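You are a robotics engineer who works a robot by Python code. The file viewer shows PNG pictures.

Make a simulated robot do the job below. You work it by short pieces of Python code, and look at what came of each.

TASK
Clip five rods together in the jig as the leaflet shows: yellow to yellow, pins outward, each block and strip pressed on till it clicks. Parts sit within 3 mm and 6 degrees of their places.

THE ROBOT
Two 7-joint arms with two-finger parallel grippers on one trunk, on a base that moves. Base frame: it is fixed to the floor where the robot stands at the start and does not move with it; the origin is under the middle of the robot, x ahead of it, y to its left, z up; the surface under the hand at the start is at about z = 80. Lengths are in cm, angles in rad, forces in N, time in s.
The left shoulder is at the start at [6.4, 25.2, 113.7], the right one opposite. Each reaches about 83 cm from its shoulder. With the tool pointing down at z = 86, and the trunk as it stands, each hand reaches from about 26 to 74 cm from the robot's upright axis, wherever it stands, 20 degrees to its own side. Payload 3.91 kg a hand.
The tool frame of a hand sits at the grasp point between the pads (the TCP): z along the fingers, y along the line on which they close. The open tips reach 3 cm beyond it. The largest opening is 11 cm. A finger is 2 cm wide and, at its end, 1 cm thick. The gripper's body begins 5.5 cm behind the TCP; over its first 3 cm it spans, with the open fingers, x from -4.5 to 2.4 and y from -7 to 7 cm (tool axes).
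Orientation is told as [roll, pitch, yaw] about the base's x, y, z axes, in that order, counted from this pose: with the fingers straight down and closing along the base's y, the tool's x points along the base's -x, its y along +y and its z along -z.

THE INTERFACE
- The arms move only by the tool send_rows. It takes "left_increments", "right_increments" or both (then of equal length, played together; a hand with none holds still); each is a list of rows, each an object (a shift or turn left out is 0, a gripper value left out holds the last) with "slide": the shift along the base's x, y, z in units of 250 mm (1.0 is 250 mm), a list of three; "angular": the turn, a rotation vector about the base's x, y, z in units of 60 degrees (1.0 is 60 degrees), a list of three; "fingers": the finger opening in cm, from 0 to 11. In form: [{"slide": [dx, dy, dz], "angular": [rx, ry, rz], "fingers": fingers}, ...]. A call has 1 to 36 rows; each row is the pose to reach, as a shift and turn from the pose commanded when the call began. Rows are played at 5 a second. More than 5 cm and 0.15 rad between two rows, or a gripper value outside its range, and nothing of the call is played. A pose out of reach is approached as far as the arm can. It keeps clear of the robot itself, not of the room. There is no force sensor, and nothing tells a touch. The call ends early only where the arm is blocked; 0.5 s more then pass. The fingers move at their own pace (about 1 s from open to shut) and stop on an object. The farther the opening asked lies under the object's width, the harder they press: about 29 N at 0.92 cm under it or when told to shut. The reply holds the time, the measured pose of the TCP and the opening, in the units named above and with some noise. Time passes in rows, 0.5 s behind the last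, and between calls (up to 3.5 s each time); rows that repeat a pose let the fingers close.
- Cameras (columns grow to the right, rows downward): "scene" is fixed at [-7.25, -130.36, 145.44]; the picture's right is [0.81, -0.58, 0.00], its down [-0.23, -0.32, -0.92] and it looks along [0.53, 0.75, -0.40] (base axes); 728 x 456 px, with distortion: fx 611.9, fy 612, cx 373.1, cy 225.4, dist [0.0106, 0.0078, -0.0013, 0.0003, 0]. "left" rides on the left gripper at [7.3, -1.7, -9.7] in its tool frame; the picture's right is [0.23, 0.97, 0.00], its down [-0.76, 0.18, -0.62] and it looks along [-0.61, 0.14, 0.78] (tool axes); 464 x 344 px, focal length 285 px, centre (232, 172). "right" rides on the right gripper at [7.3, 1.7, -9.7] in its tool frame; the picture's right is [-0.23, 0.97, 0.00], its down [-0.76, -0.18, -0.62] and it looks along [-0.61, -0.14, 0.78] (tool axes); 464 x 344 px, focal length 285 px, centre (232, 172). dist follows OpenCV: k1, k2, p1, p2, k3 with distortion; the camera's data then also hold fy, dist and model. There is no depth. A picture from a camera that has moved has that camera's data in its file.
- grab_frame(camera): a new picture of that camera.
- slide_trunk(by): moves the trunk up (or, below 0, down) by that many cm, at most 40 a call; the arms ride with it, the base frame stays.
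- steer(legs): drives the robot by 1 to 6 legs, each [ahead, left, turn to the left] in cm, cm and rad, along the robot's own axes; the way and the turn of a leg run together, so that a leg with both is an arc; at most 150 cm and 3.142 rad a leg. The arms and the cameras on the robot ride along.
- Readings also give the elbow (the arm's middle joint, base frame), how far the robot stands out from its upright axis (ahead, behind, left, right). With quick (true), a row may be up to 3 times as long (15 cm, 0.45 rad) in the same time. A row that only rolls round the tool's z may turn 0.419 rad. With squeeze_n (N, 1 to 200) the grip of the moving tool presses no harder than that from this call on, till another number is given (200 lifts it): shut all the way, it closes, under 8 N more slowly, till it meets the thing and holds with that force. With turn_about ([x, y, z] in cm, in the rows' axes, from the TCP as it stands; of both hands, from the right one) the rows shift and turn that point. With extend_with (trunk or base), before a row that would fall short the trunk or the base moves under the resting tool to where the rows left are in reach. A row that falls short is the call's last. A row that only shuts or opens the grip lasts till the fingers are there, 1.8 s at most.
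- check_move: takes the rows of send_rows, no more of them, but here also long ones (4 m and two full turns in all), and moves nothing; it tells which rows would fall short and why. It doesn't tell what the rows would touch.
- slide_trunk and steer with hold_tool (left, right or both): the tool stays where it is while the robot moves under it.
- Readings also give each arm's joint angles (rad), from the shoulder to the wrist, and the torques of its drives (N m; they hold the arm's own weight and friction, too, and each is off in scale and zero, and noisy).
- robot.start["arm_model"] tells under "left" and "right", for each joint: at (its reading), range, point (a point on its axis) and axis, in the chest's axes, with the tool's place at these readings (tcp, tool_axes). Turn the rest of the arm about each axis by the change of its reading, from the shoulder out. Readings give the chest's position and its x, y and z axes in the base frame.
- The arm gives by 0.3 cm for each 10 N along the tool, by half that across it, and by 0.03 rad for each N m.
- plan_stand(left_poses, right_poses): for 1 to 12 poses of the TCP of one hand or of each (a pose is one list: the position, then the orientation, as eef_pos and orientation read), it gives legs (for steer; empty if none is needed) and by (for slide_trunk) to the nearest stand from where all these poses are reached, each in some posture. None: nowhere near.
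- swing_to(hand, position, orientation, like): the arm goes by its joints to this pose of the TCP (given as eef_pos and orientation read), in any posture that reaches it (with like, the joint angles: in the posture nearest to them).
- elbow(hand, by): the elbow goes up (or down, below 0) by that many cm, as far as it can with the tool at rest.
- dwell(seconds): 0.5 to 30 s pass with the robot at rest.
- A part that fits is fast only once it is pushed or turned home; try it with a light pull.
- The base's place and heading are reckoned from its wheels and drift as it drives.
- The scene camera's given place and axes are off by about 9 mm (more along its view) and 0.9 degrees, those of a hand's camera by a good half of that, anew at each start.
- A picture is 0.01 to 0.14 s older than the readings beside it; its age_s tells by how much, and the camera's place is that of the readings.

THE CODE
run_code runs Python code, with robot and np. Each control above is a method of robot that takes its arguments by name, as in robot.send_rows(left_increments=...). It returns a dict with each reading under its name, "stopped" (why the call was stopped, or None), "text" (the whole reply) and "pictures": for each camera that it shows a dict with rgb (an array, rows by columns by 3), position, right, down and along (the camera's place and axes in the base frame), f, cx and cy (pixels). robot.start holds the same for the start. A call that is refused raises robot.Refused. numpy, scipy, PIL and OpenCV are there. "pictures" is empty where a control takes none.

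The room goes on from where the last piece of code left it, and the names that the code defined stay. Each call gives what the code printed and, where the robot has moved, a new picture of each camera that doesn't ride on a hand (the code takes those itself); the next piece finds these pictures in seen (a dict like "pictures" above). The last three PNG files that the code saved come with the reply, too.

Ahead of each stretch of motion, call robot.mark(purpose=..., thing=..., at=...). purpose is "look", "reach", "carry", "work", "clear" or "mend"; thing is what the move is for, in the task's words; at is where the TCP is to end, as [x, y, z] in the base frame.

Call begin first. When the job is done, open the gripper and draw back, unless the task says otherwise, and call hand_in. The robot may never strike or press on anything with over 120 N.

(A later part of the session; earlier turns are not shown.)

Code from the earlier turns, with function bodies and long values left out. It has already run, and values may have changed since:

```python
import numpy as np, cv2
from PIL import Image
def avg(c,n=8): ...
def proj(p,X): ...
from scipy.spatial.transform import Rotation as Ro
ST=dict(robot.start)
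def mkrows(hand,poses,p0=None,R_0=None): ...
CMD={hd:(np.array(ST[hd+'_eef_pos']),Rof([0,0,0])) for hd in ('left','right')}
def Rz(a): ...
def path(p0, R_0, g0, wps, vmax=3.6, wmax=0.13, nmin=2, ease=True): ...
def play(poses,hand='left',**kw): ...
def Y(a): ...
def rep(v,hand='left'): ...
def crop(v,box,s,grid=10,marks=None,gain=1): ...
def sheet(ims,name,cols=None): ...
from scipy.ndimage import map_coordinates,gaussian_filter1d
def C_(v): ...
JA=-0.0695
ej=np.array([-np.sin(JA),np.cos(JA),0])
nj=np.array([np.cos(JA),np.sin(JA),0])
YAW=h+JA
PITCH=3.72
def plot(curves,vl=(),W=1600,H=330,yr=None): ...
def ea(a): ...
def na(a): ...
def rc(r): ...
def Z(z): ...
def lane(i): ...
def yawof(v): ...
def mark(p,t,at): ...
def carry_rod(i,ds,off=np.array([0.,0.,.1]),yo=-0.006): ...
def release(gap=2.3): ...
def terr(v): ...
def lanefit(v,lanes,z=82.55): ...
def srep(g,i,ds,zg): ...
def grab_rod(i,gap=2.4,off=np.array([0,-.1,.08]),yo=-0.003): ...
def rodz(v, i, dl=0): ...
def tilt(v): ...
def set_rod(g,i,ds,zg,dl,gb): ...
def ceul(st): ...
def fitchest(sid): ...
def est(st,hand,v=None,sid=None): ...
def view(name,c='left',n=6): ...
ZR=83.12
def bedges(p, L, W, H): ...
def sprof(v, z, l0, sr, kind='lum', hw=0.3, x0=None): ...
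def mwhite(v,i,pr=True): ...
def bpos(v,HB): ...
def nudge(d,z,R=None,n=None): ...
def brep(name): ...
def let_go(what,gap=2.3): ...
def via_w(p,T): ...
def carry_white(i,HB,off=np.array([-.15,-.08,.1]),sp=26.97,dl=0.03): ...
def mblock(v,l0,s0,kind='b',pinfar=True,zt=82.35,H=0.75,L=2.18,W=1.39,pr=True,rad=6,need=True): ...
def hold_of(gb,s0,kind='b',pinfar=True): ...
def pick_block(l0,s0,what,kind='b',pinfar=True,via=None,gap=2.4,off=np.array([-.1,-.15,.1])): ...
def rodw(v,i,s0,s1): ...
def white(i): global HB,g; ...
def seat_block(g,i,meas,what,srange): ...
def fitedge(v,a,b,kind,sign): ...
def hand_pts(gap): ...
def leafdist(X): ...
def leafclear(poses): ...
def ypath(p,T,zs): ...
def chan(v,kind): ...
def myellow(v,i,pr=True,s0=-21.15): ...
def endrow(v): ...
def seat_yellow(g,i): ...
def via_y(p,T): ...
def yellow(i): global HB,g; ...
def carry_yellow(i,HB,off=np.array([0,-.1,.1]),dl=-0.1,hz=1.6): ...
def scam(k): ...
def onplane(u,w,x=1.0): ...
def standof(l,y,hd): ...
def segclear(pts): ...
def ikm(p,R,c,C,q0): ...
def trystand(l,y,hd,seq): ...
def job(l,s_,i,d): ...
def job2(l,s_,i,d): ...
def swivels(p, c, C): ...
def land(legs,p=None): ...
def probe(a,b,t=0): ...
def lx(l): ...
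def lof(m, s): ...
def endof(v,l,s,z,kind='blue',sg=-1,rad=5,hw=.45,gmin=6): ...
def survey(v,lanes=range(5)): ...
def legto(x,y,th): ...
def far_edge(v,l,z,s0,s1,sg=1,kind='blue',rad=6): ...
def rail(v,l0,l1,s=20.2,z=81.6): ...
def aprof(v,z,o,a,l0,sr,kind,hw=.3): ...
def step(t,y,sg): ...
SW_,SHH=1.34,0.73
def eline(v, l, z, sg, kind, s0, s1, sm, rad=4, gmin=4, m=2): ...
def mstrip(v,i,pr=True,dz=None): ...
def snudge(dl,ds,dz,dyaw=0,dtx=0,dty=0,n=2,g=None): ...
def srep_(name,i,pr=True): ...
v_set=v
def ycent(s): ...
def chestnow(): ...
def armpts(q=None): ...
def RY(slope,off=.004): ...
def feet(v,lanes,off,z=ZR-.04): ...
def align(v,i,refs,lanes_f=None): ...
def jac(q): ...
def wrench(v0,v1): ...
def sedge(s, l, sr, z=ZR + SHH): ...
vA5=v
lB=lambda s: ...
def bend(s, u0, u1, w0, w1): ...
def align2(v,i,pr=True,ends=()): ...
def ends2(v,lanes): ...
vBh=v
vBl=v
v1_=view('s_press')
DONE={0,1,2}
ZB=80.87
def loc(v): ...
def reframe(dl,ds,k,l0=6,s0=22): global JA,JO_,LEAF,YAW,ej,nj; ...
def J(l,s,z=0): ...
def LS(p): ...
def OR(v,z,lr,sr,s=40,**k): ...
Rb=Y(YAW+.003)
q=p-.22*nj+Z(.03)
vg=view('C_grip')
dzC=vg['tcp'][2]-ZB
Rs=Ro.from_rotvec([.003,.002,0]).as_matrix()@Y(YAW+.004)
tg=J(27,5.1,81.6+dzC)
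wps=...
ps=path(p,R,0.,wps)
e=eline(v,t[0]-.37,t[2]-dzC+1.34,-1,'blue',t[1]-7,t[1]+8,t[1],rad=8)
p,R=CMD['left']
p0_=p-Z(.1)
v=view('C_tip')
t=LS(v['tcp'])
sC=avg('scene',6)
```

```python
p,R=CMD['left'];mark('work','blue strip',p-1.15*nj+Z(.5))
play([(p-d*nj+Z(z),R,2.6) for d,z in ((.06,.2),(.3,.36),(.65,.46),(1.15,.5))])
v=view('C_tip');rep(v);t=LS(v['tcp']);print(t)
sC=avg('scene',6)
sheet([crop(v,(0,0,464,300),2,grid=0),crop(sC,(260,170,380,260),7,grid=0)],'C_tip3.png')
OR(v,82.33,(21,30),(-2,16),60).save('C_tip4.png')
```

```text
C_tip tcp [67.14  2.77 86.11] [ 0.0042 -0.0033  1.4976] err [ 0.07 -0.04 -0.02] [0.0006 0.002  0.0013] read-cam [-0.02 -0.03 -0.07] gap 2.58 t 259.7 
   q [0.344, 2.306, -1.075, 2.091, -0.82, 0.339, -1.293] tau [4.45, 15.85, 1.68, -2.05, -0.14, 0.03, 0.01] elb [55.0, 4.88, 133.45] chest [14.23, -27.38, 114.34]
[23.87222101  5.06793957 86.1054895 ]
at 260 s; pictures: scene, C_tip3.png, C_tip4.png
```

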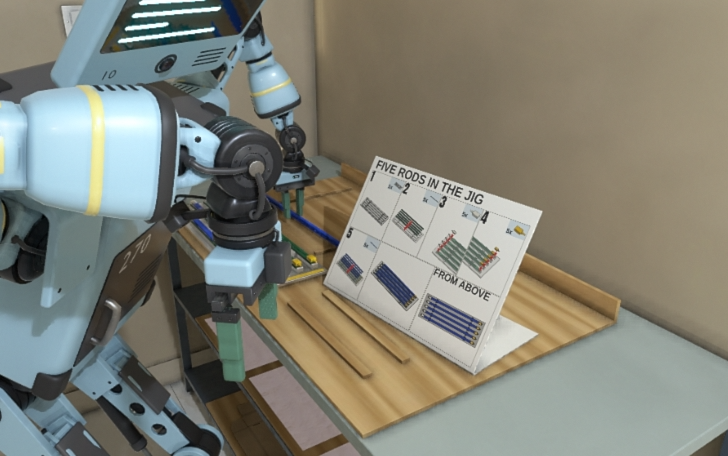

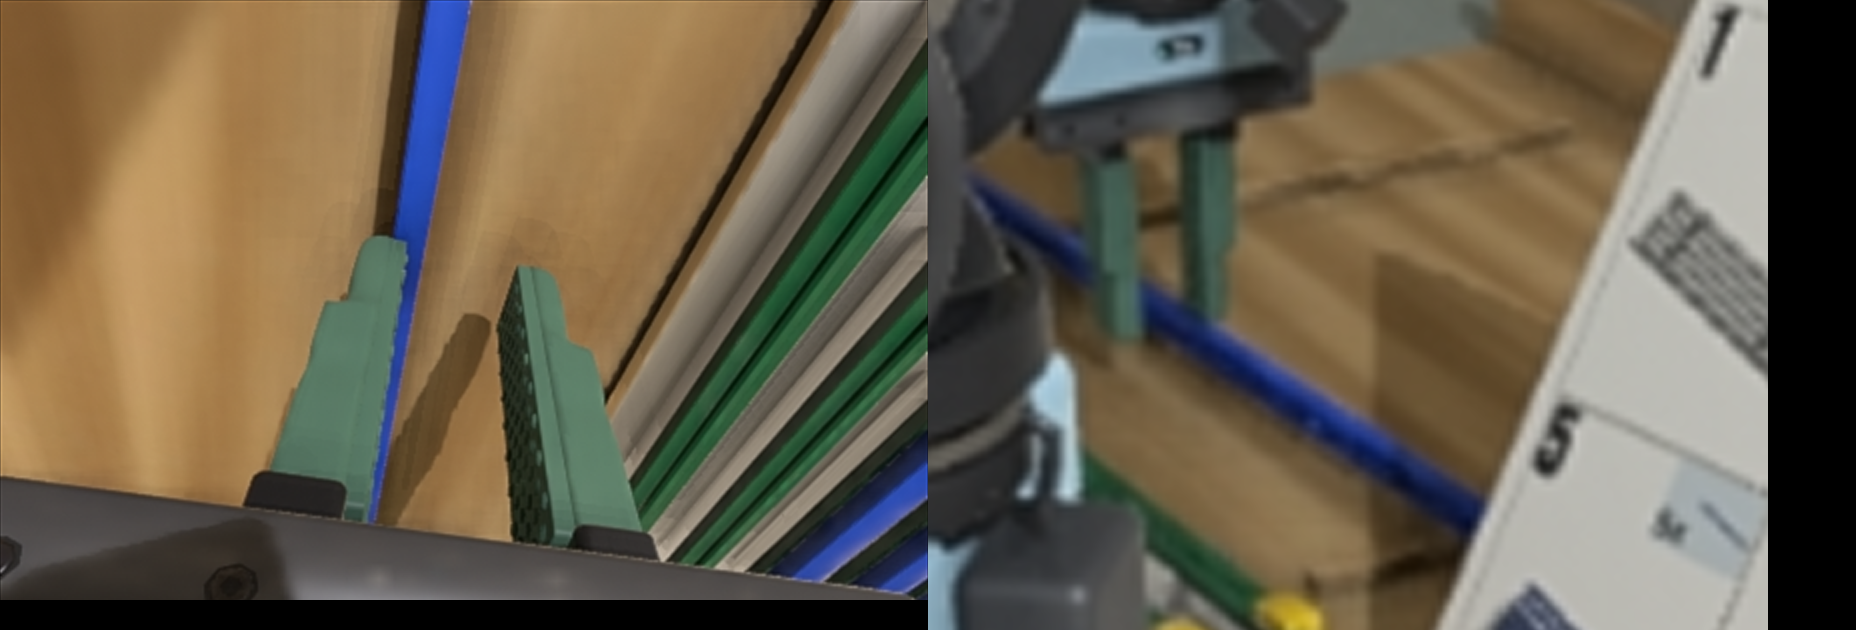

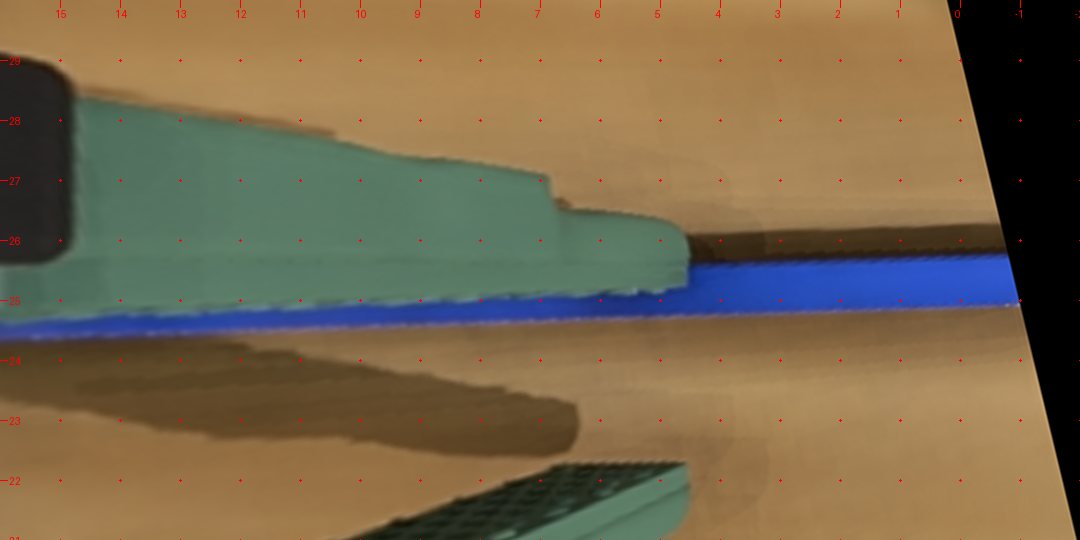

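```python
t=LS(v['tcp']);eC=eline(v,24.76,81.6+1.34,-1,'blue',t[1]-7,t[1]+8,t[1],rad=8);print(eC)
p,R=CMD['left'];dl=eC[0]+.17+1.29-t[0];R2=Rz(-eC[1]*.9+(JA-yawof(v)))@R
mark('work','blue strip',p+dl*nj)
play([(p+.3*nj+Z(.3),R,None),(p+(dl-.5)*nj+Z(.35),R2,None),(p+dl*nj+Z(.15),R2,None)])
v=view('C_over');rep(v);t=LS(v['tcp'])
e=eline(v,eC[0],81.6+1.34,-1,'blue',t[1]-7,t[1]+8,t[1],rad=8);print(t,e,'overlap %.3f'%(t[0]-v['gap']/2-e[0]),'tip over top %.2f'%(t[2]-3.12-81.6-1.34),JA-e[1]-yawof(v))
crop(v,(150,0,350,220),5).save('C_over.png')
```

```text
(np.float64(24.742864703114137), np.float64(-0.03354363556633689), 21)
C_over tcp [69.47  2.69 86.15] [ 0.0064 -0.0028  1.5213] err [ 0.07  0.06 -0.13] [0.0002 0.0042 0.0002] read-cam [-0.03  0.   -0.04] gap 2.58 t 260.6 
   q [0.342, 2.272, -1.03, 2.011, -0.798, 0.408, -1.288] tau [4.92, 16.51, 2.17, -2.18, -0.16, -0.02, 0.02] elb [55.75, 5.27, 132.57] chest [14.25, -27.38, 114.34]
[26.19671308  5.16316755 86.14789784] (np.float64(24.736547725206123), np.float64(-0.03047505652426486), 18) overlap 0.170 tip over top 0.09 0.0014710758542380228
at 261 s; pictures: scene, C_over.png
```

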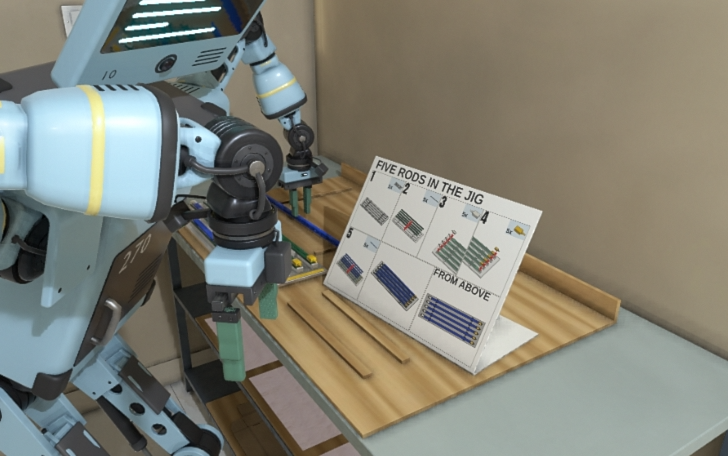

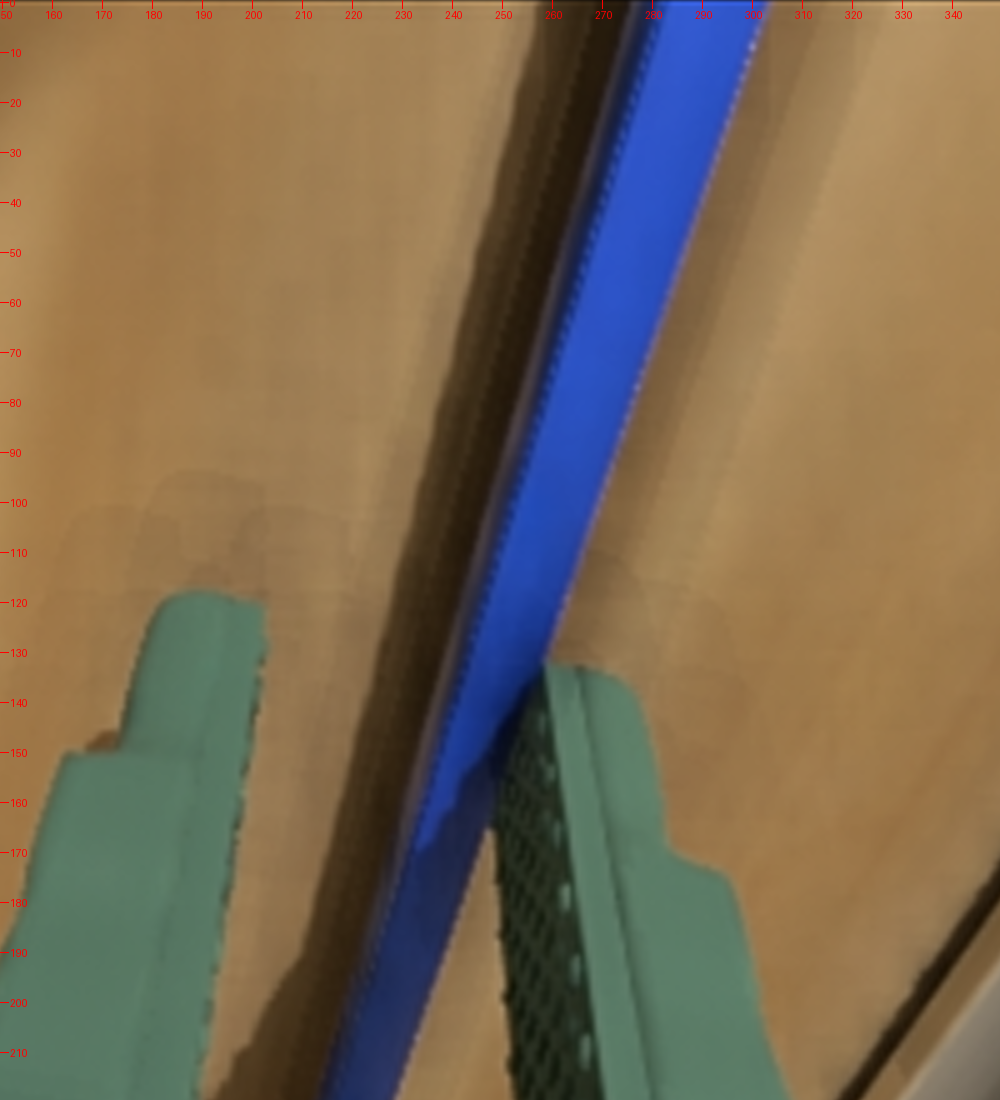

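```python
v_over=v;p,R=CMD['left'];n_=R[:,1]*np.sign(R[:,1]@nj)
q=p+.1*n_
play([(q+Z(-.3),R,None),(q+Z(-.56),R,None),(q-.35*n_+Z(-.58),R,None),(q-.8*n_+Z(-.6),R,None),(q-1.3*n_+Z(-.5),R,None),(q-1.7*n_+Z(.15),R,None)])
v=view('C_tip');rep(v);t=LS(v['tcp']);print(t)
sC=avg('scene',6)
sheet([crop(v,(0,0,464,300),2,grid=0),crop(sC,(260,170,380,260),7,grid=0)],'C_tip5.png')
OR(v,82.33,(20,29),(-2,16),60).save('C_tip6.png')
```

```text
C_tip tcp [67.84  2.65 86.3 ] [ 0.0058 -0.0044  1.5214] err [ 0.04 -0.06 -0.13] [0.0017 0.0035 0.0003] read-cam [-0.05 -0.05  0.01] gap 2.58 t 262.2 
   q [0.342, 2.3, -1.058, 2.07, -0.81, 0.363, -1.274] tau [5.44, 15.84, 1.75, -2.08, -0.06, 0.05, -0.05] elb [55.4, 4.51, 133.0] chest [14.19, -27.38, 114.34]
[24.57106152  4.99559846 86.3035266 ]
at 262 s; pictures: scene, C_tip5.png, C_tip6.png
```

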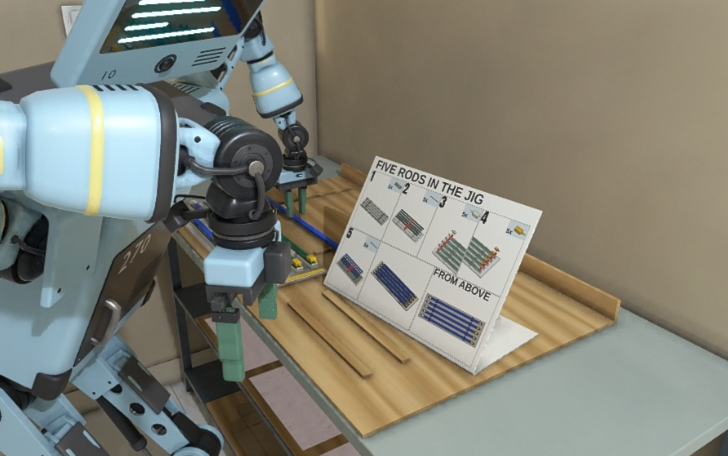

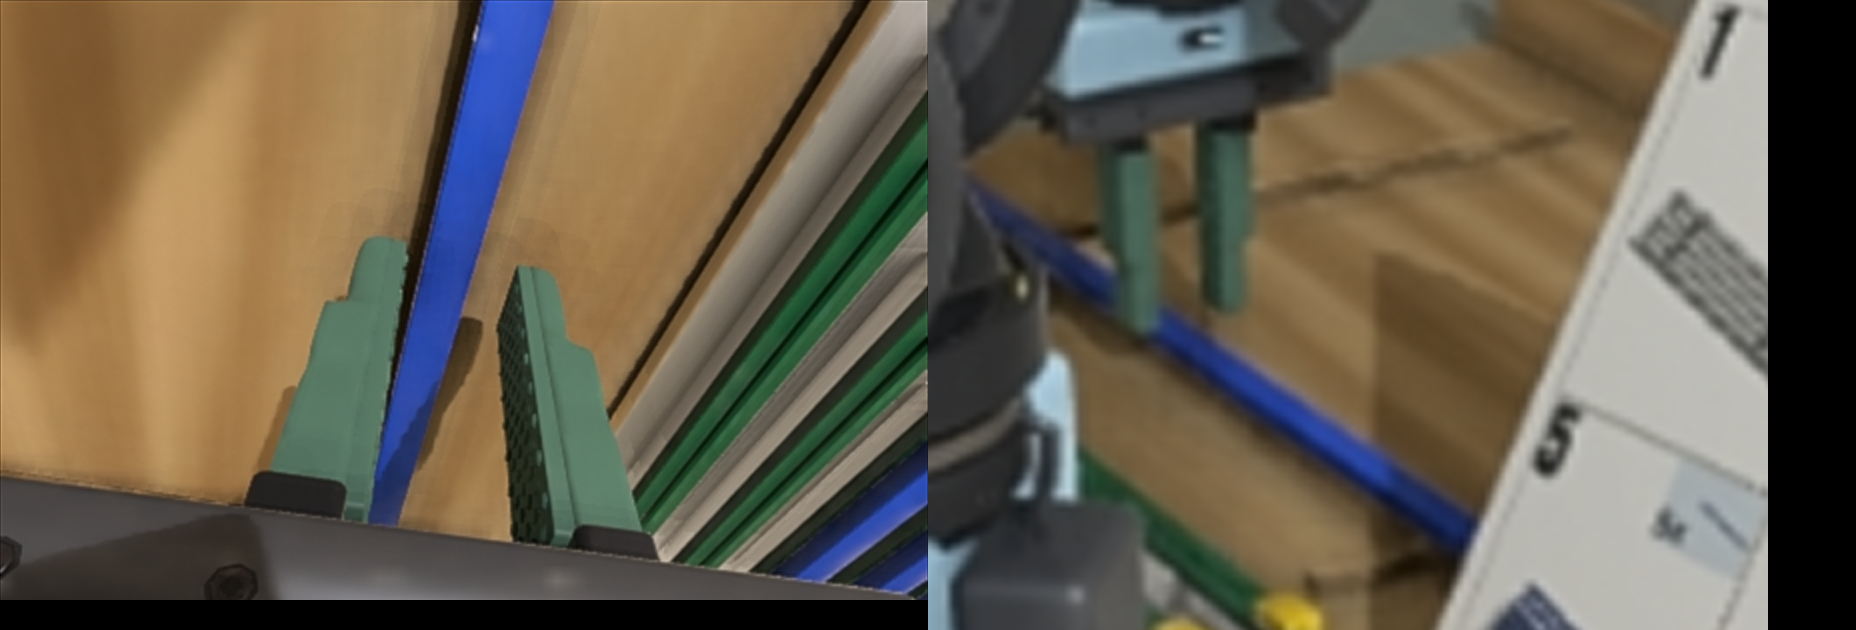

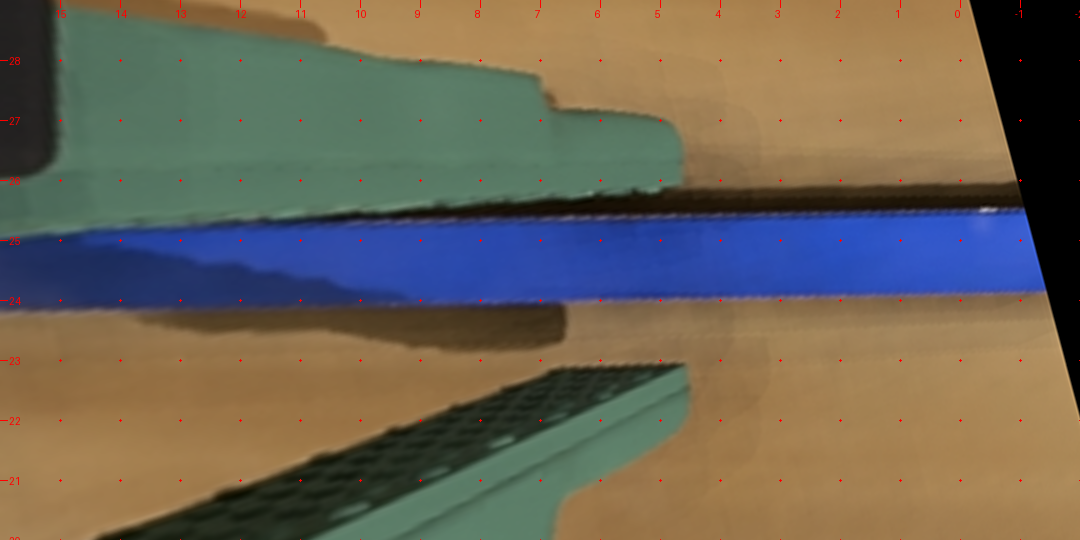

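```python
t=LS(v['tcp']);eC=eline(v,24.03,81.6+SHH,-1,'blue',t[1]-7,t[1]+11,t[1],rad=8);print(eC)
c,C=chestnow();q=np.array(ST['left_joint angles'])
for nm,(l,s,z) in dict(end=(24.4,22.1,85),L5=(15.1,22.3,87),L4=(11.4,22.3,87)).items():
    q,e,room,pts=ikm(J(l,s,z),Rb,c,C,q);print(nm,q.round(2),pts[3].round(1))
RC=Ro.from_rotvec([-.001,-.003,0]).as_matrix()@Y(YAW-eC[1]+.0005)
s_=22.1;tg=J(eC[0]+.67+eC[1]*(s_-t[1]),s_,84.95)-[.05,0,.08]
mark('reach','blue strip',tg)
ps=path(*CMD['left'],2.6,[(tg-2*ej+Z(1.3),RC,2.5),(tg,RC,2.4)]);print(robot.check_move(left_increments=mkrows('left',ps))['text'][:200])
play(ps)
v=view('C_at');rep(v);t=LS(v['tcp'])
e=eline(v,t[0]-.67,81.6+SHH,-1,'blue',t[1]-7,t[1]+3,t[1],rad=10);print(t,e[0]+.67-t[0],JA-e[1]-yawof(v),'end',endof(v,t[0]-.1,25.7,81.6+SHH,hw=.3,rad=12)-t[1])
Image.fromarray(v['rgb']).resize((928,688),Image.LANCZOS).save('C_at2.png')
```

```text
(np.float64(24.00725385226346), np.float64(-0.020021142030579163), 25)
end [ 0.8   2.15 -1.58  1.65 -0.61  0.59 -1.9 ] [ 51.   13.3 128.2]
L5 [ 0.6   2.31 -1.73  1.91 -0.03  0.39 -2.5 ] [ 50.4   9.8 133.3]
L4 [ 0.61  2.33 -1.82  1.99  0.12  0.33 -2.71] [ 49.4   9.9 134. ]
every row is in reach
C_at tcp [68.91 19.84 84.87] [ 0.0007 -0.002   1.5132] err [ 0.02  0.13 -0.  ] [0.0031 0.0036 0.0004] read-cam [-0.05 -0.05 -0.02] gap 2.49 t 264.1 
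   q [0.864, 2.147, -1.602, 1.649, -0.688, 0.604, -1.829] tau [-1.47, 18.93, 3.18, -3.22, -0.21, -0.08, 0.05] elb [50.49, 14.03, 128.01] chest [14.23, -27.38, 114.34]
[24.29050213 22.22504457 84.86705915] 0.1456045311114842 0.0016756636342234801 end 4.0035761048875855
at 264 s; pictures: scene, C_at2.png
```

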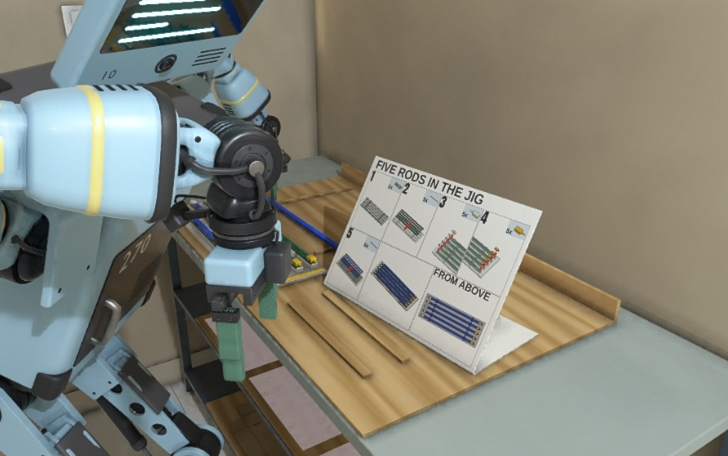

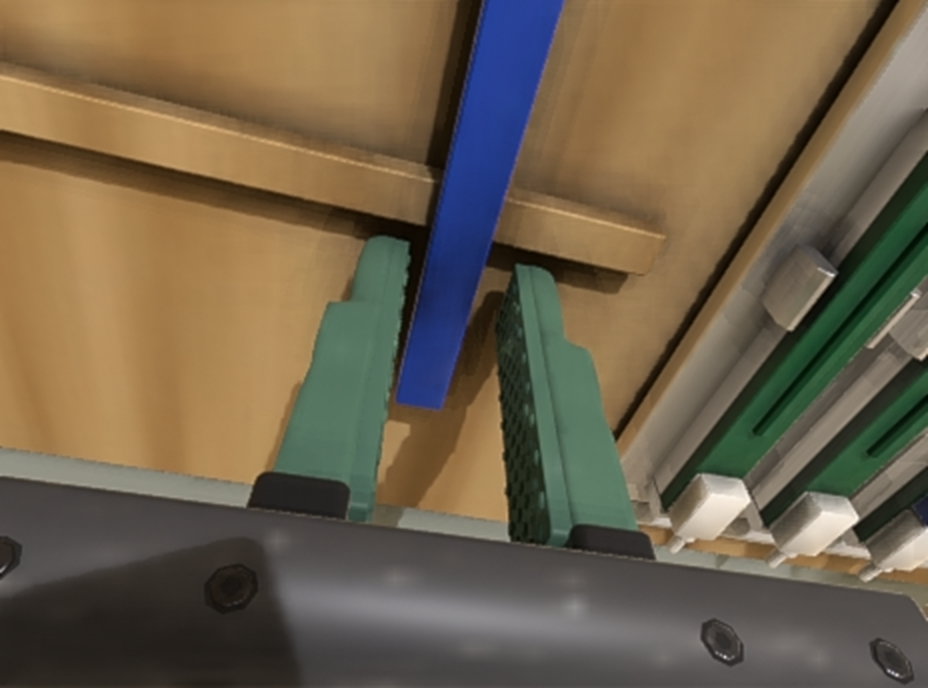

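```python
p,R=CMD['left'];q=p+.14*nj+.35*ej+Z(.16)
play([(q,R,2.0),(q,R,.3),(q,R,.3)])
vg=view('grip');rep(vg);t=LS(vg['tcp'])
e=eline(vg,t[0]-.67,81.6+SHH,-1,'blue',t[1]-7,t[1]+3,t[1],rad=9);print(e[0]+.67-t[0],JA-e[1]-yawof(vg))
SH=dict(dz=vg['tcp'][2]-81.6,tx=tilt(vg)[0],end=endof(vg,t[0]-.38,t[1]+3.65,81.6+SHH,hw=.15,rad=7)-t[1]);print(SH,vg['gap'])
if 1.15<vg['gap']<1.35 and np.isfinite(SH['end']):
    mark('carry','blue strip',J(3*PITCH+.28,25.85-SH['end'],ZR+SH['dz']))
    Rs=Ro.from_rotvec([SH['tx']-.003-.003,-.003,0]).as_matrix()@Y(YAW)
    tg=J(3*PITCH+.28,25.85-SH['end'],ZR+.07+SH['dz']+1.15)-[.03,.05,0]
    ps=path(q,R,.3,[(q+Z(2.6)-.3*nj,R,None),(J(19,22.3,88.4),Rs,None),(tg+Z(.4)+1.5*nj,Rs,None),(tg,Rs,None)]);print(len(ps),robot.check_move(left_increments=mkrows('left',ps))['text'][:200])
    play(ps)
    v=view('hov');print(ST['left_joint angles']);align2(v,3);ends2(v,(1,2));print('foot5',endof(v,4*PITCH+.25,26,ZR+.07,'b',1,hw=.3))
    sC2=avg('scene',8)
    sheet([crop(v,(0,0,464,300),2,grid=0),crop(sC2,(265,225,335,285),10,grid=10)],'C_hov.png')
```

```text
grip tcp [69.09 20.12 85.04] [ 0.0004 -0.0024  1.5129] err [0.04 0.07 0.01] [0.0034 0.0032 0.    ] read-cam [-0.01  0.01 -0.05] gap 1.23 t 265.0 
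   q [0.871, 2.145, -1.604, 1.635, -0.684, 0.616, -1.838] tau [-0.37, 18.15, 2.99, -3.5, -0.11, 0.01, 0.0] elb [50.17, 13.75, 127.6] chest [14.23, -27.38, 114.34]
-0.034095699172787874 0.0016347271420939918
{'dz': np.float64(3.4421281905569145), 'tx': np.float64(0.002431399816557695), 'end': np.float64(3.7626995261977854)} 1.23
7 every row is in reach
[0.967, 2.431, -1.861, 2.011, -0.742, 0.442, -1.963]
strip l 11.453 slope 0.0065 | own rod l 11.592 slope -0.0005 n10 | dl 0.138 | under 1.19 tilt [-0.0048 -0.0005] yaw -0.0816 err [ 0.04 -0.1  -0.03]
   others [(1, np.float64(0.245), -0.0031), (2, np.float64(0.258), -0.0002), (3, np.float64(0.456), -0.0), (5, np.float64(0.408), -0.0054)]
   seated ends 25.878 held 25.643 -> ds 0.234
foot5 25.96869843386077
at 267 s; pictures: scene, C_hov.png
```

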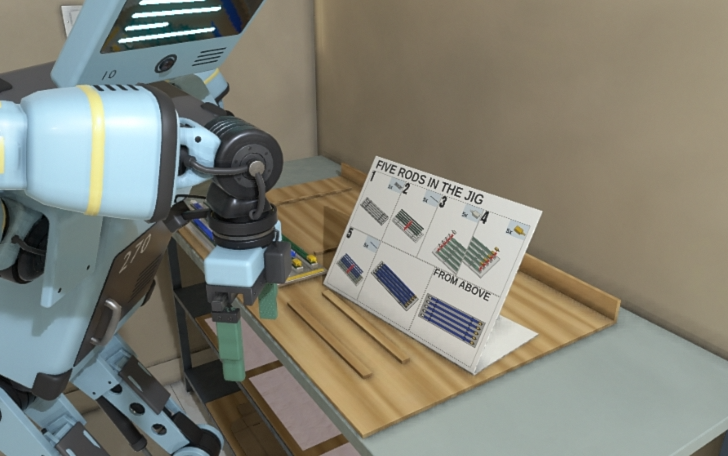

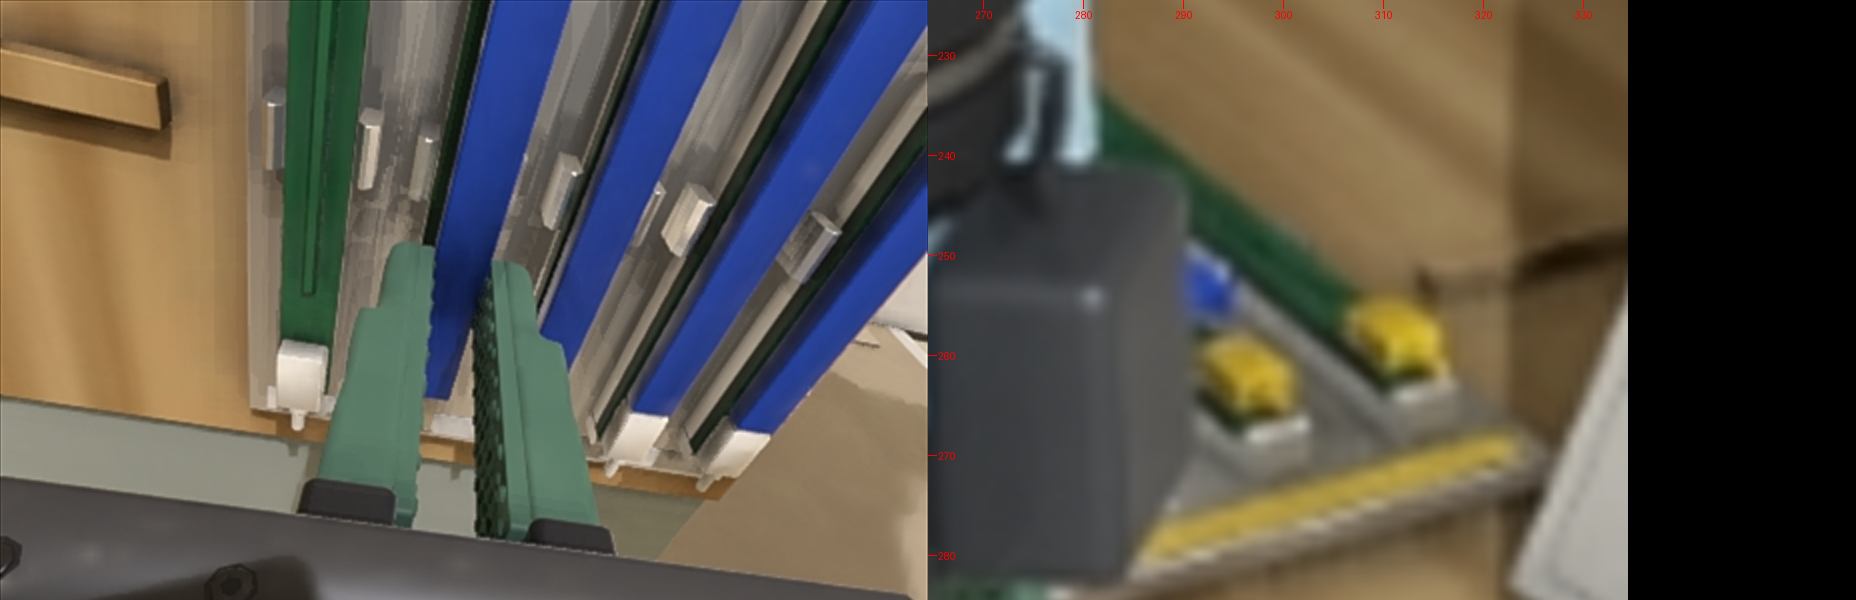

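```python
def inh(v):
    # near top edge of the held strip in the hand's own axes
    w=dict(v);w['R']=Y(YAW);w['tcp']=J(10,22,SH['dz']+ZR);w['name']='x'
    a=eline(w,10-.67,ZR+SHH,-1,'blue',15,25.3,22,rad=6);b=eline(w,10+.67,ZR,1,'nr',15,21.3,22,rad=4)
    return np.round([a[0]+.67-10,a[1],a[2],b[0]-.67-10,b[1],b[2]],4)
print(inh(vg),inh(v))
print('B',inh(vBh),inh(vBl),inh(v1_))
def alledges(v,s0,s1,sm):
    lc=LS(C_(v)['position'])[0];out=[]
    for j in range(5):
        o=.35
        for nm,l,z,sg,kind in ([('near top',j*PITCH+o-.67,ZR+.07+SHH,-1,'blue')] if j in DONE else [('near',j*PITCH+o-.805,ZR+.07,-1,'green'),('far',j*PITCH+o+.805,ZR+.07,1,'green')]):
            if j==3: continue
            e=eline(v,l,z,sg,kind,s0,s1,sm,rad=7);print('  lane',j+1,nm,'off %.3f slope %.4f n%d'%(e[0]-l+o,e[1],e[2]))
alledges(v,14,25.3,22)
sheet([OR(v,ZR+.07,(8,18),(14,29),80)],'C_hov2.png')
```

```text
[-0.0299 -0.0005 13.     -0.0838 -0.0026  8.    ] [-0.009   0.0022 13.     -0.0829 -0.0027 11.    ]
B [ 0.0012  0.0001 14.     -0.081  -0.0047 11.    ] [-0.0034 -0.0003 13.      0.0996 -0.0016 11.    ] [-0.0023  0.001  14.      0.1261 -0.001  11.    ]
  lane 1 near top off 0.317 slope -0.0030 n10
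  lane 2 near top off 0.310 slope -0.0005 n21
  lane 3 near top off 0.487 slope -0.0000 n17
  lane 5 near off 0.403 slope -0.0049 n13
  lane 5 far off 0.392 slope -0.0054 n15
at 267 s; pictures: C_hov2.png
```

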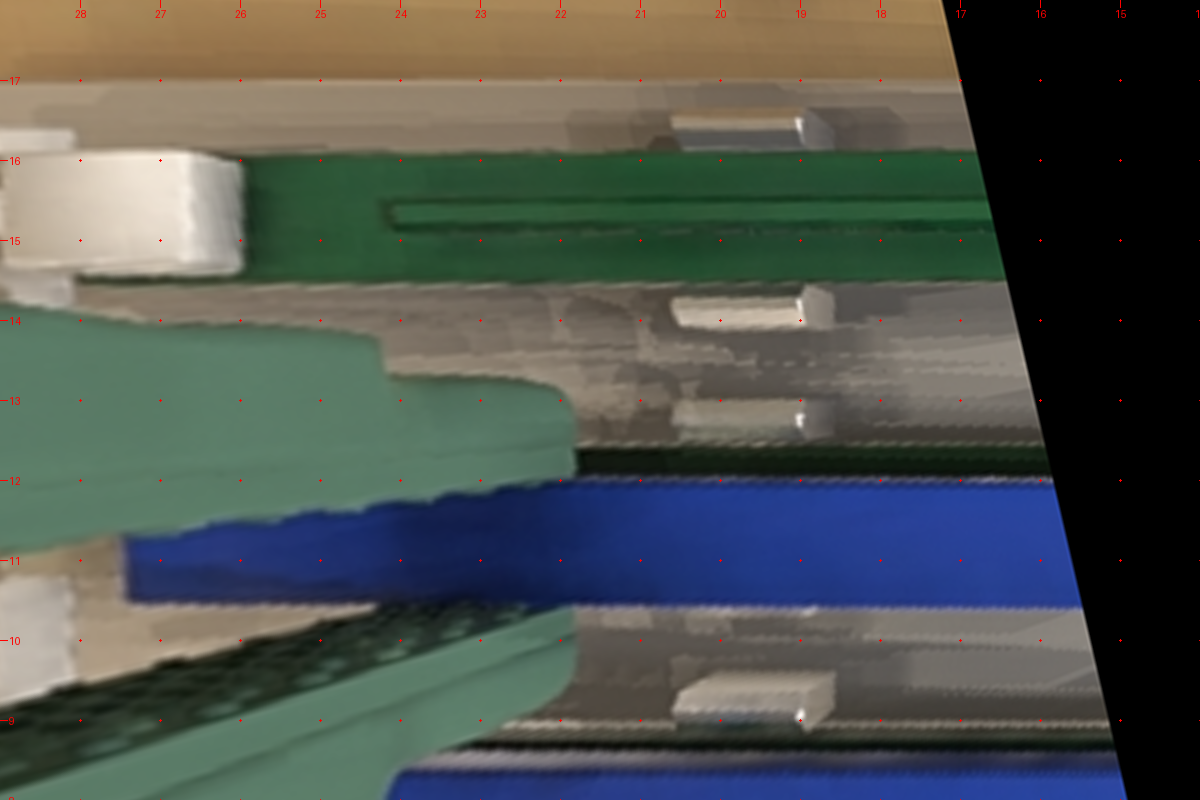

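```python
vCh=v
snudge(.15,.18,-.85,dyaw=.0045,dtx=.003,n=3)
v=view('s_low');align2(v,3);ends2(v,(1,));print('foot5',endof(v,4*PITCH+.35,26,ZR+.07,'b',1,hw=.3),wrench(vCh,v))
sC3=avg('scene',8)
sheet([crop(v,(100,20,400,240),2.7,grid=0),crop(sC3,(265,225,335,285),10,grid=10)],'C_low.png')
```

```text
strip l 11.575 slope -0.0071 | own rod l 11.506 slope -0.0036 n11 | dl -0.069 | under 0.90 tilt [ 0.0055 -0.0019] yaw -0.0722 err [0.02 0.02 0.53]
   others [(1, np.float64(0.1), -0.0073), (2, np.float64(0.131), -0.0), (3, np.float64(0.341), 0.0008), (5, np.float64(0.32), -0.0054)]
   seated ends 25.961 held 26.023 -> ds -0.062
foot5 26.055248964873382 (array([ 1.92, -4.82, -1.56,  2.3 , -0.04, -0.12,  0.  ]), array([ 0.2,  1. , 14.2]), array([-0.07,  0.34,  0.09, -0.12, -0.  , -0.  ,  0.  ]))
at 268 s; pictures: scene, C_low.png
```

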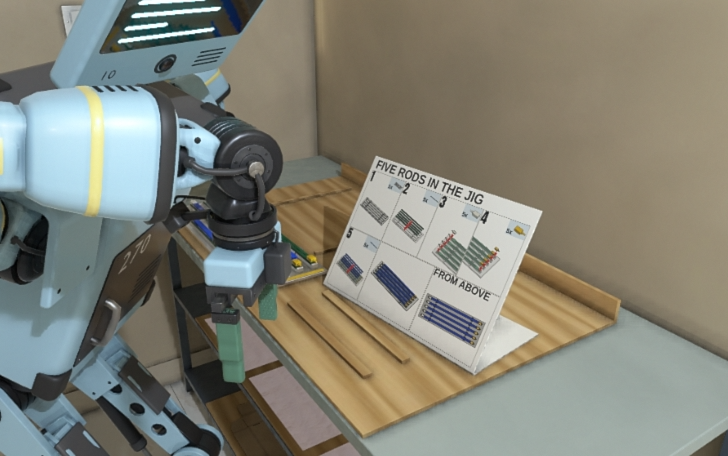

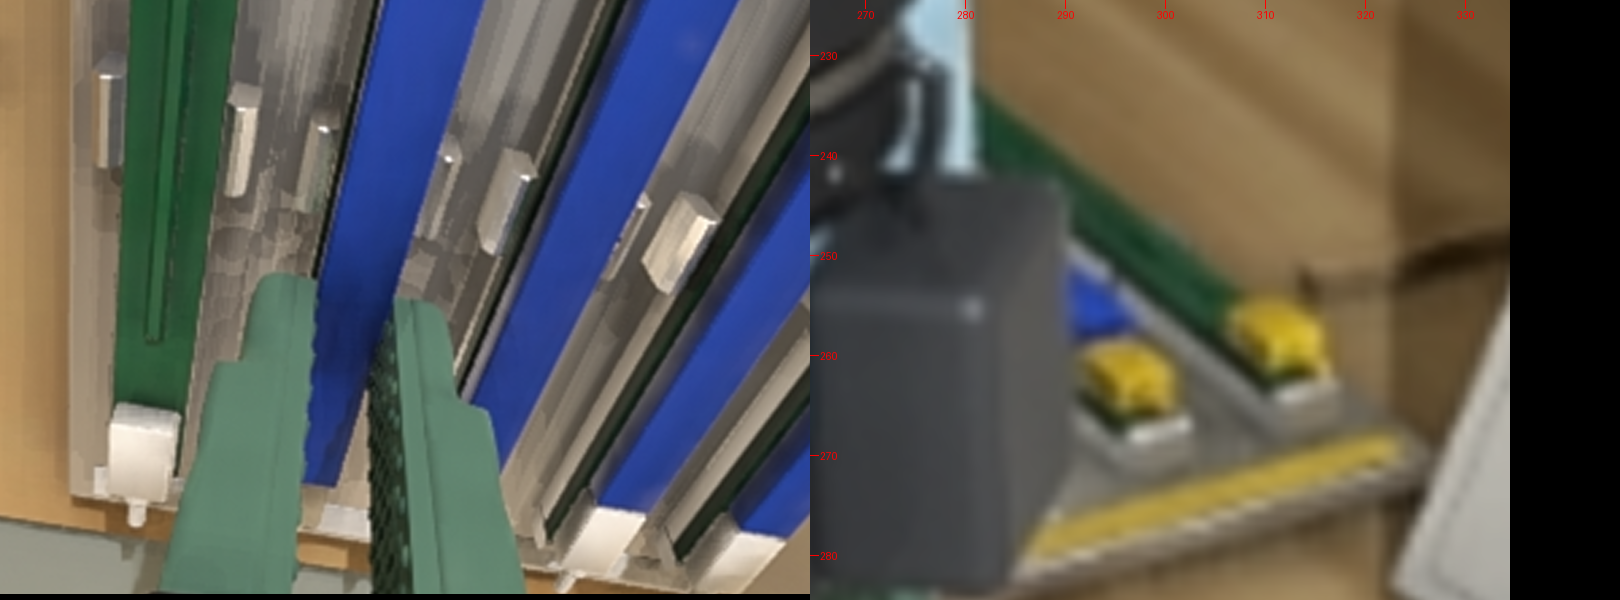

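```python
mark('mend','blue strip',J(3*PITCH+.35,22.1,ZR+SH['dz']))
p,R=CMD['left'];q=p-.2*ej-.05*nj;R2=Rz(-.004)@R
play([(p+Z(.45)-.05*ej,R,None),(q+Z(.5),R2,None),(q+Z(.15),R2,None),(q+Z(-.2),R2,None)])
v=view('s_low');align2(v,3);ends2(v,(1,));print('foot5',endof(v,4*PITCH+.35,26,ZR+.07,'b',1,hw=.3),wrench(vCh,v))
sC4=avg('scene',8)
sheet([crop(v,(100,20,400,240),2.7,grid=0),crop(sC4,(265,225,335,285),10,grid=10)],'C_low2.png')
```

```text
strip l 11.689 slope -0.0007 | own rod l 11.463 slope -0.0068 n10 | dl -0.225 | under 0.25 tilt [-0.0024 -0.0029] yaw -0.0763 err [ 0.17 -0.08  0.08]
   others [(1, np.float64(0.285), -0.0086), (2, np.float64(0.298), -0.0012), (3, np.float64(0.491), -0.0005), (5, np.float64(0.442), -0.0055)]
   seated ends 25.912 held 25.731 -> ds 0.181
foot5 nan (array([ 0.45,  0.24, -0.21,  0.11, -0.12, -0.21,  0.05]), array([-0. ,  0.1, -0.2]), array([-0.07,  0.34,  0.09, -0.12,  0.  , -0.  ,  0.  ]))
at 269 s; pictures: scene, C_low2.png
```

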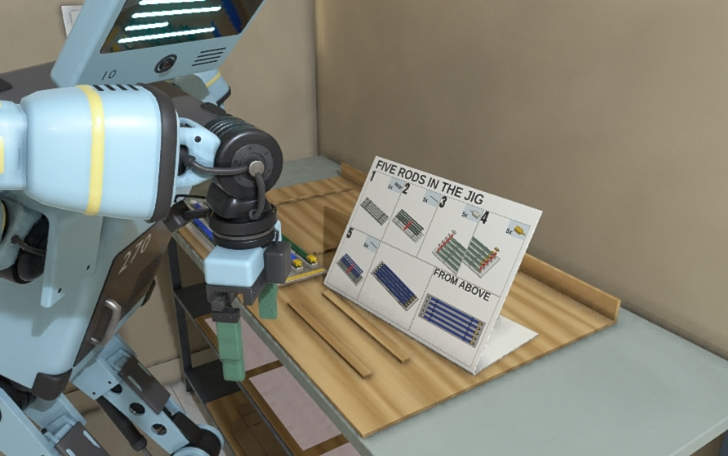

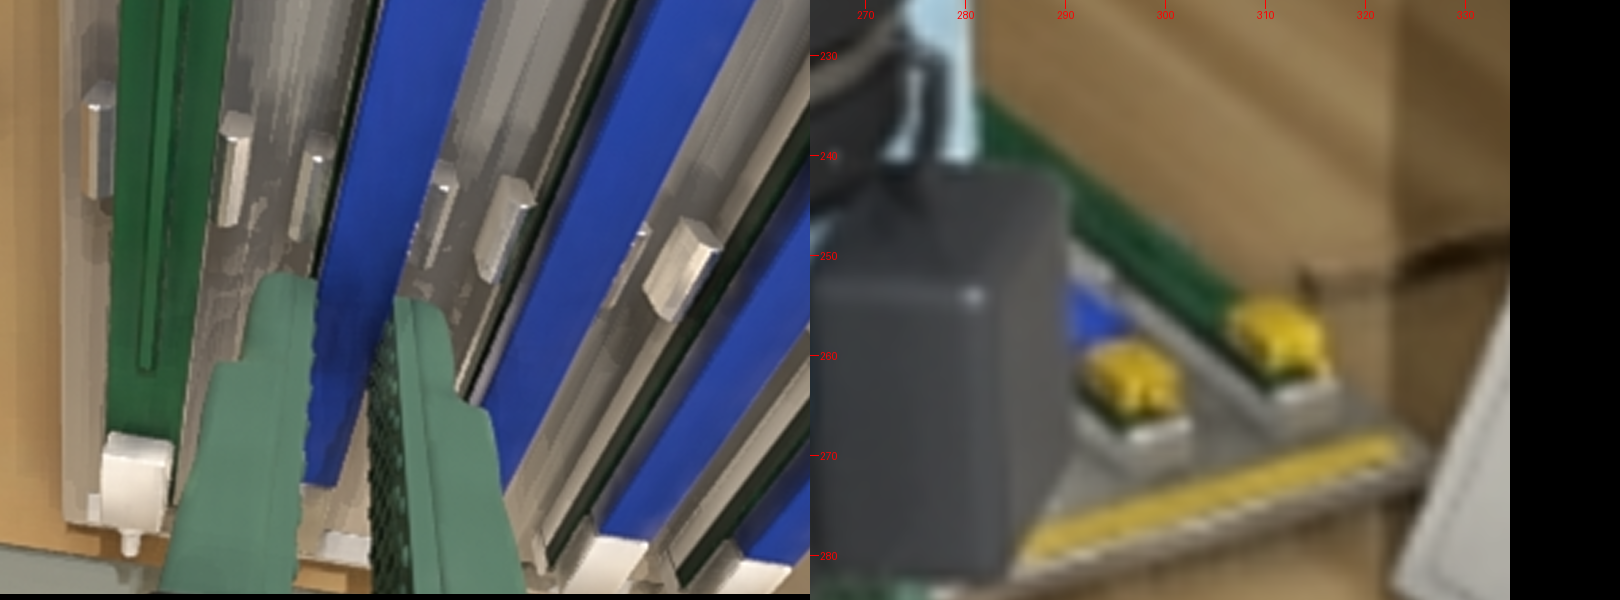

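```python
def hprof(v,k='r'):
    w=dict(v);w['R']=Y(YAW);w['tcp']=J(10,22,SH['dz']+ZR);w['name']='x';c=C_(w)
    l=np.arange(8.6,11.6,.01);t=np.arange(16.6,18.2,.05);X=J(0,0,ZR)+l[:,None,None]*nj+t[None,:,None]*ej;uv=proj(c,X)
    return l,map_coordinates(chan(v,k),[uv[...,1],uv[...,0]],order=1,cval=np.nan).mean(1)
plot([hprof(v),hprof(v1_),hprof(v_set),hprof(vA5)],vl=np.arange(8.6,11.6,.2),H=400).save('C_prof.png')
sheet([crop(x,(215,10,295,60),10) for x in (v,v1_)],'C_cmp.png')
print((ycent(sC4)-ycent(sC2)).round(2).tolist()[3:])
```

```text
code108:8: RuntimeWarning: invalid value encountered in scalar divide
  out.append([(P_*xx).sum()/P_.sum(),(P_*yy).sum()/P_.sum()])
[[0.4, 0.36], [-0.02, -0.01]]
at 269 s; pictures: C_prof.png, C_cmp.png
```

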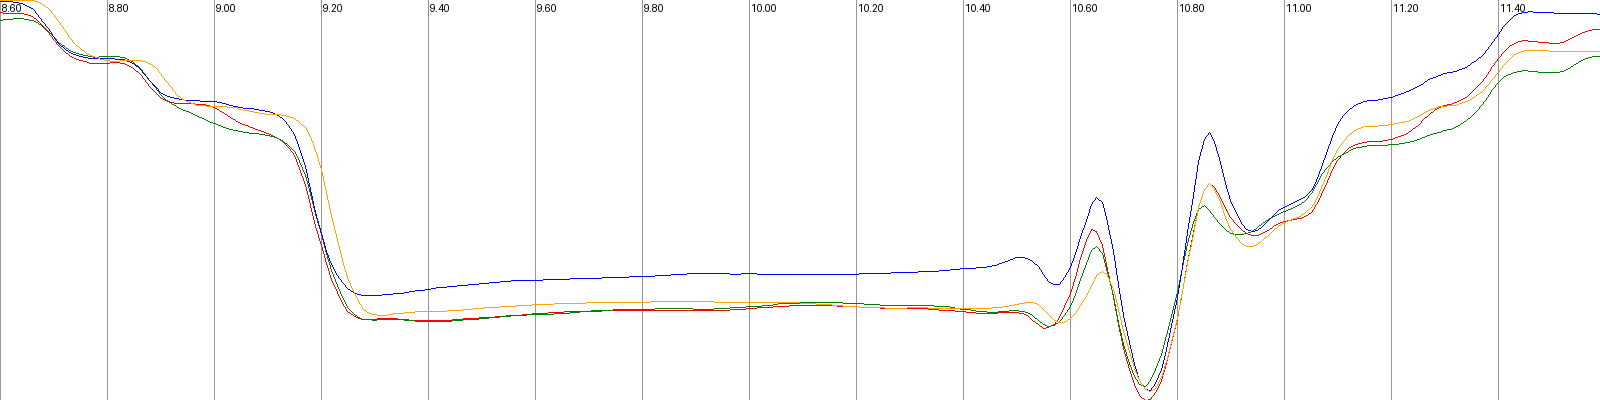

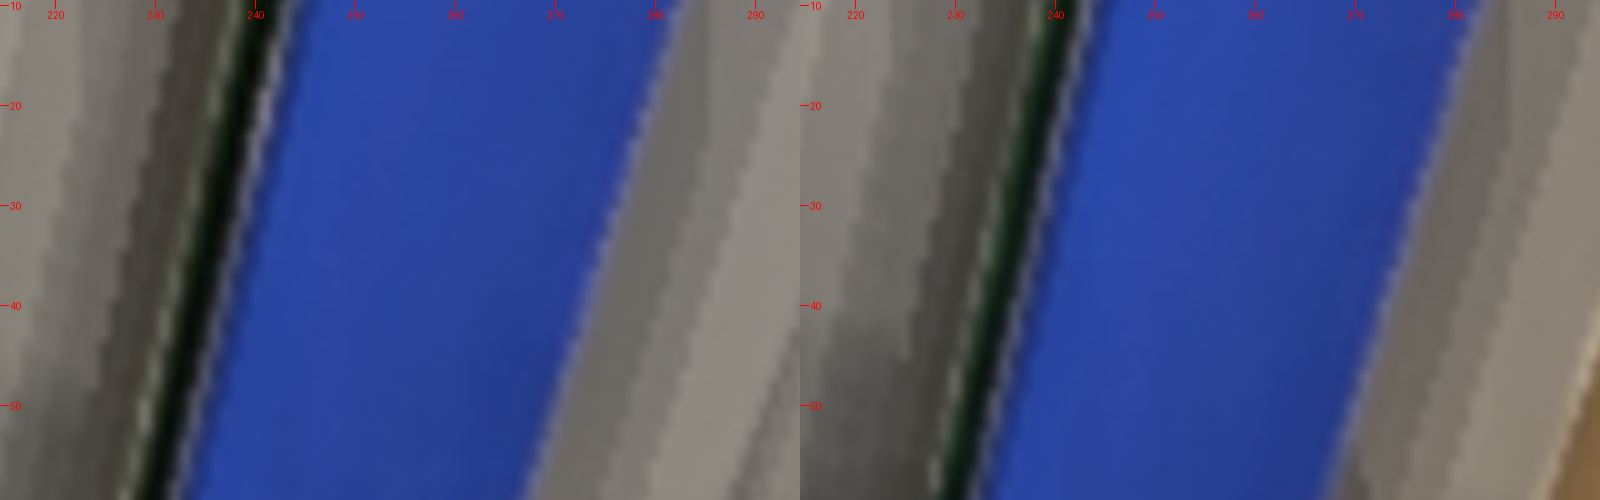

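```python
mark('work','blue strip',J(3*PITCH+.45,22.0,ZR+SH['dz']))
vCl=v;vB_press=v1_
snudge(-.03,.03,-1.12,dtx=.003,n=4)
v1_=view('s_press');align2(v1_,3);ends2(v1_,(1,));print(wrench(vCl,v1_))
sC5=avg('scene',8);print((ycent(sC5)-ycent(sC4)).round(2).tolist()[3:])
sheet([crop(v1_,(100,20,400,240),2.7,grid=0),crop(sC5,(265,225,335,285),10,grid=10)],'C_press.png')
```

```text
strip l 11.625 slope -0.0006 | own rod l 11.415 slope -0.0072 n10 | dl -0.210 | under 0.08 tilt [ 0.0002 -0.0084] yaw -0.0755 err [ 0.12 -0.05  1.03]
   others [(1, np.float64(0.202), -0.0088), (2, np.float64(0.229), -0.0015), (3, np.float64(0.436), -0.0006), (5, np.float64(0.398), -0.0066)]
   seated ends 25.936 held 25.928 -> ds 0.008
(array([ 1.61, -6.49, -3.36,  1.59, -0.2 ,  0.02, -0.09]), array([ 0.8, -3. , 22.4]), array([-0.07,  0.34,  0.09, -0.12,  0.  , -0.  ,  0.  ]))
[[0.14, 0.08], [0.02, 0.01]]
at 270 s; pictures: scene, C_press.png
```

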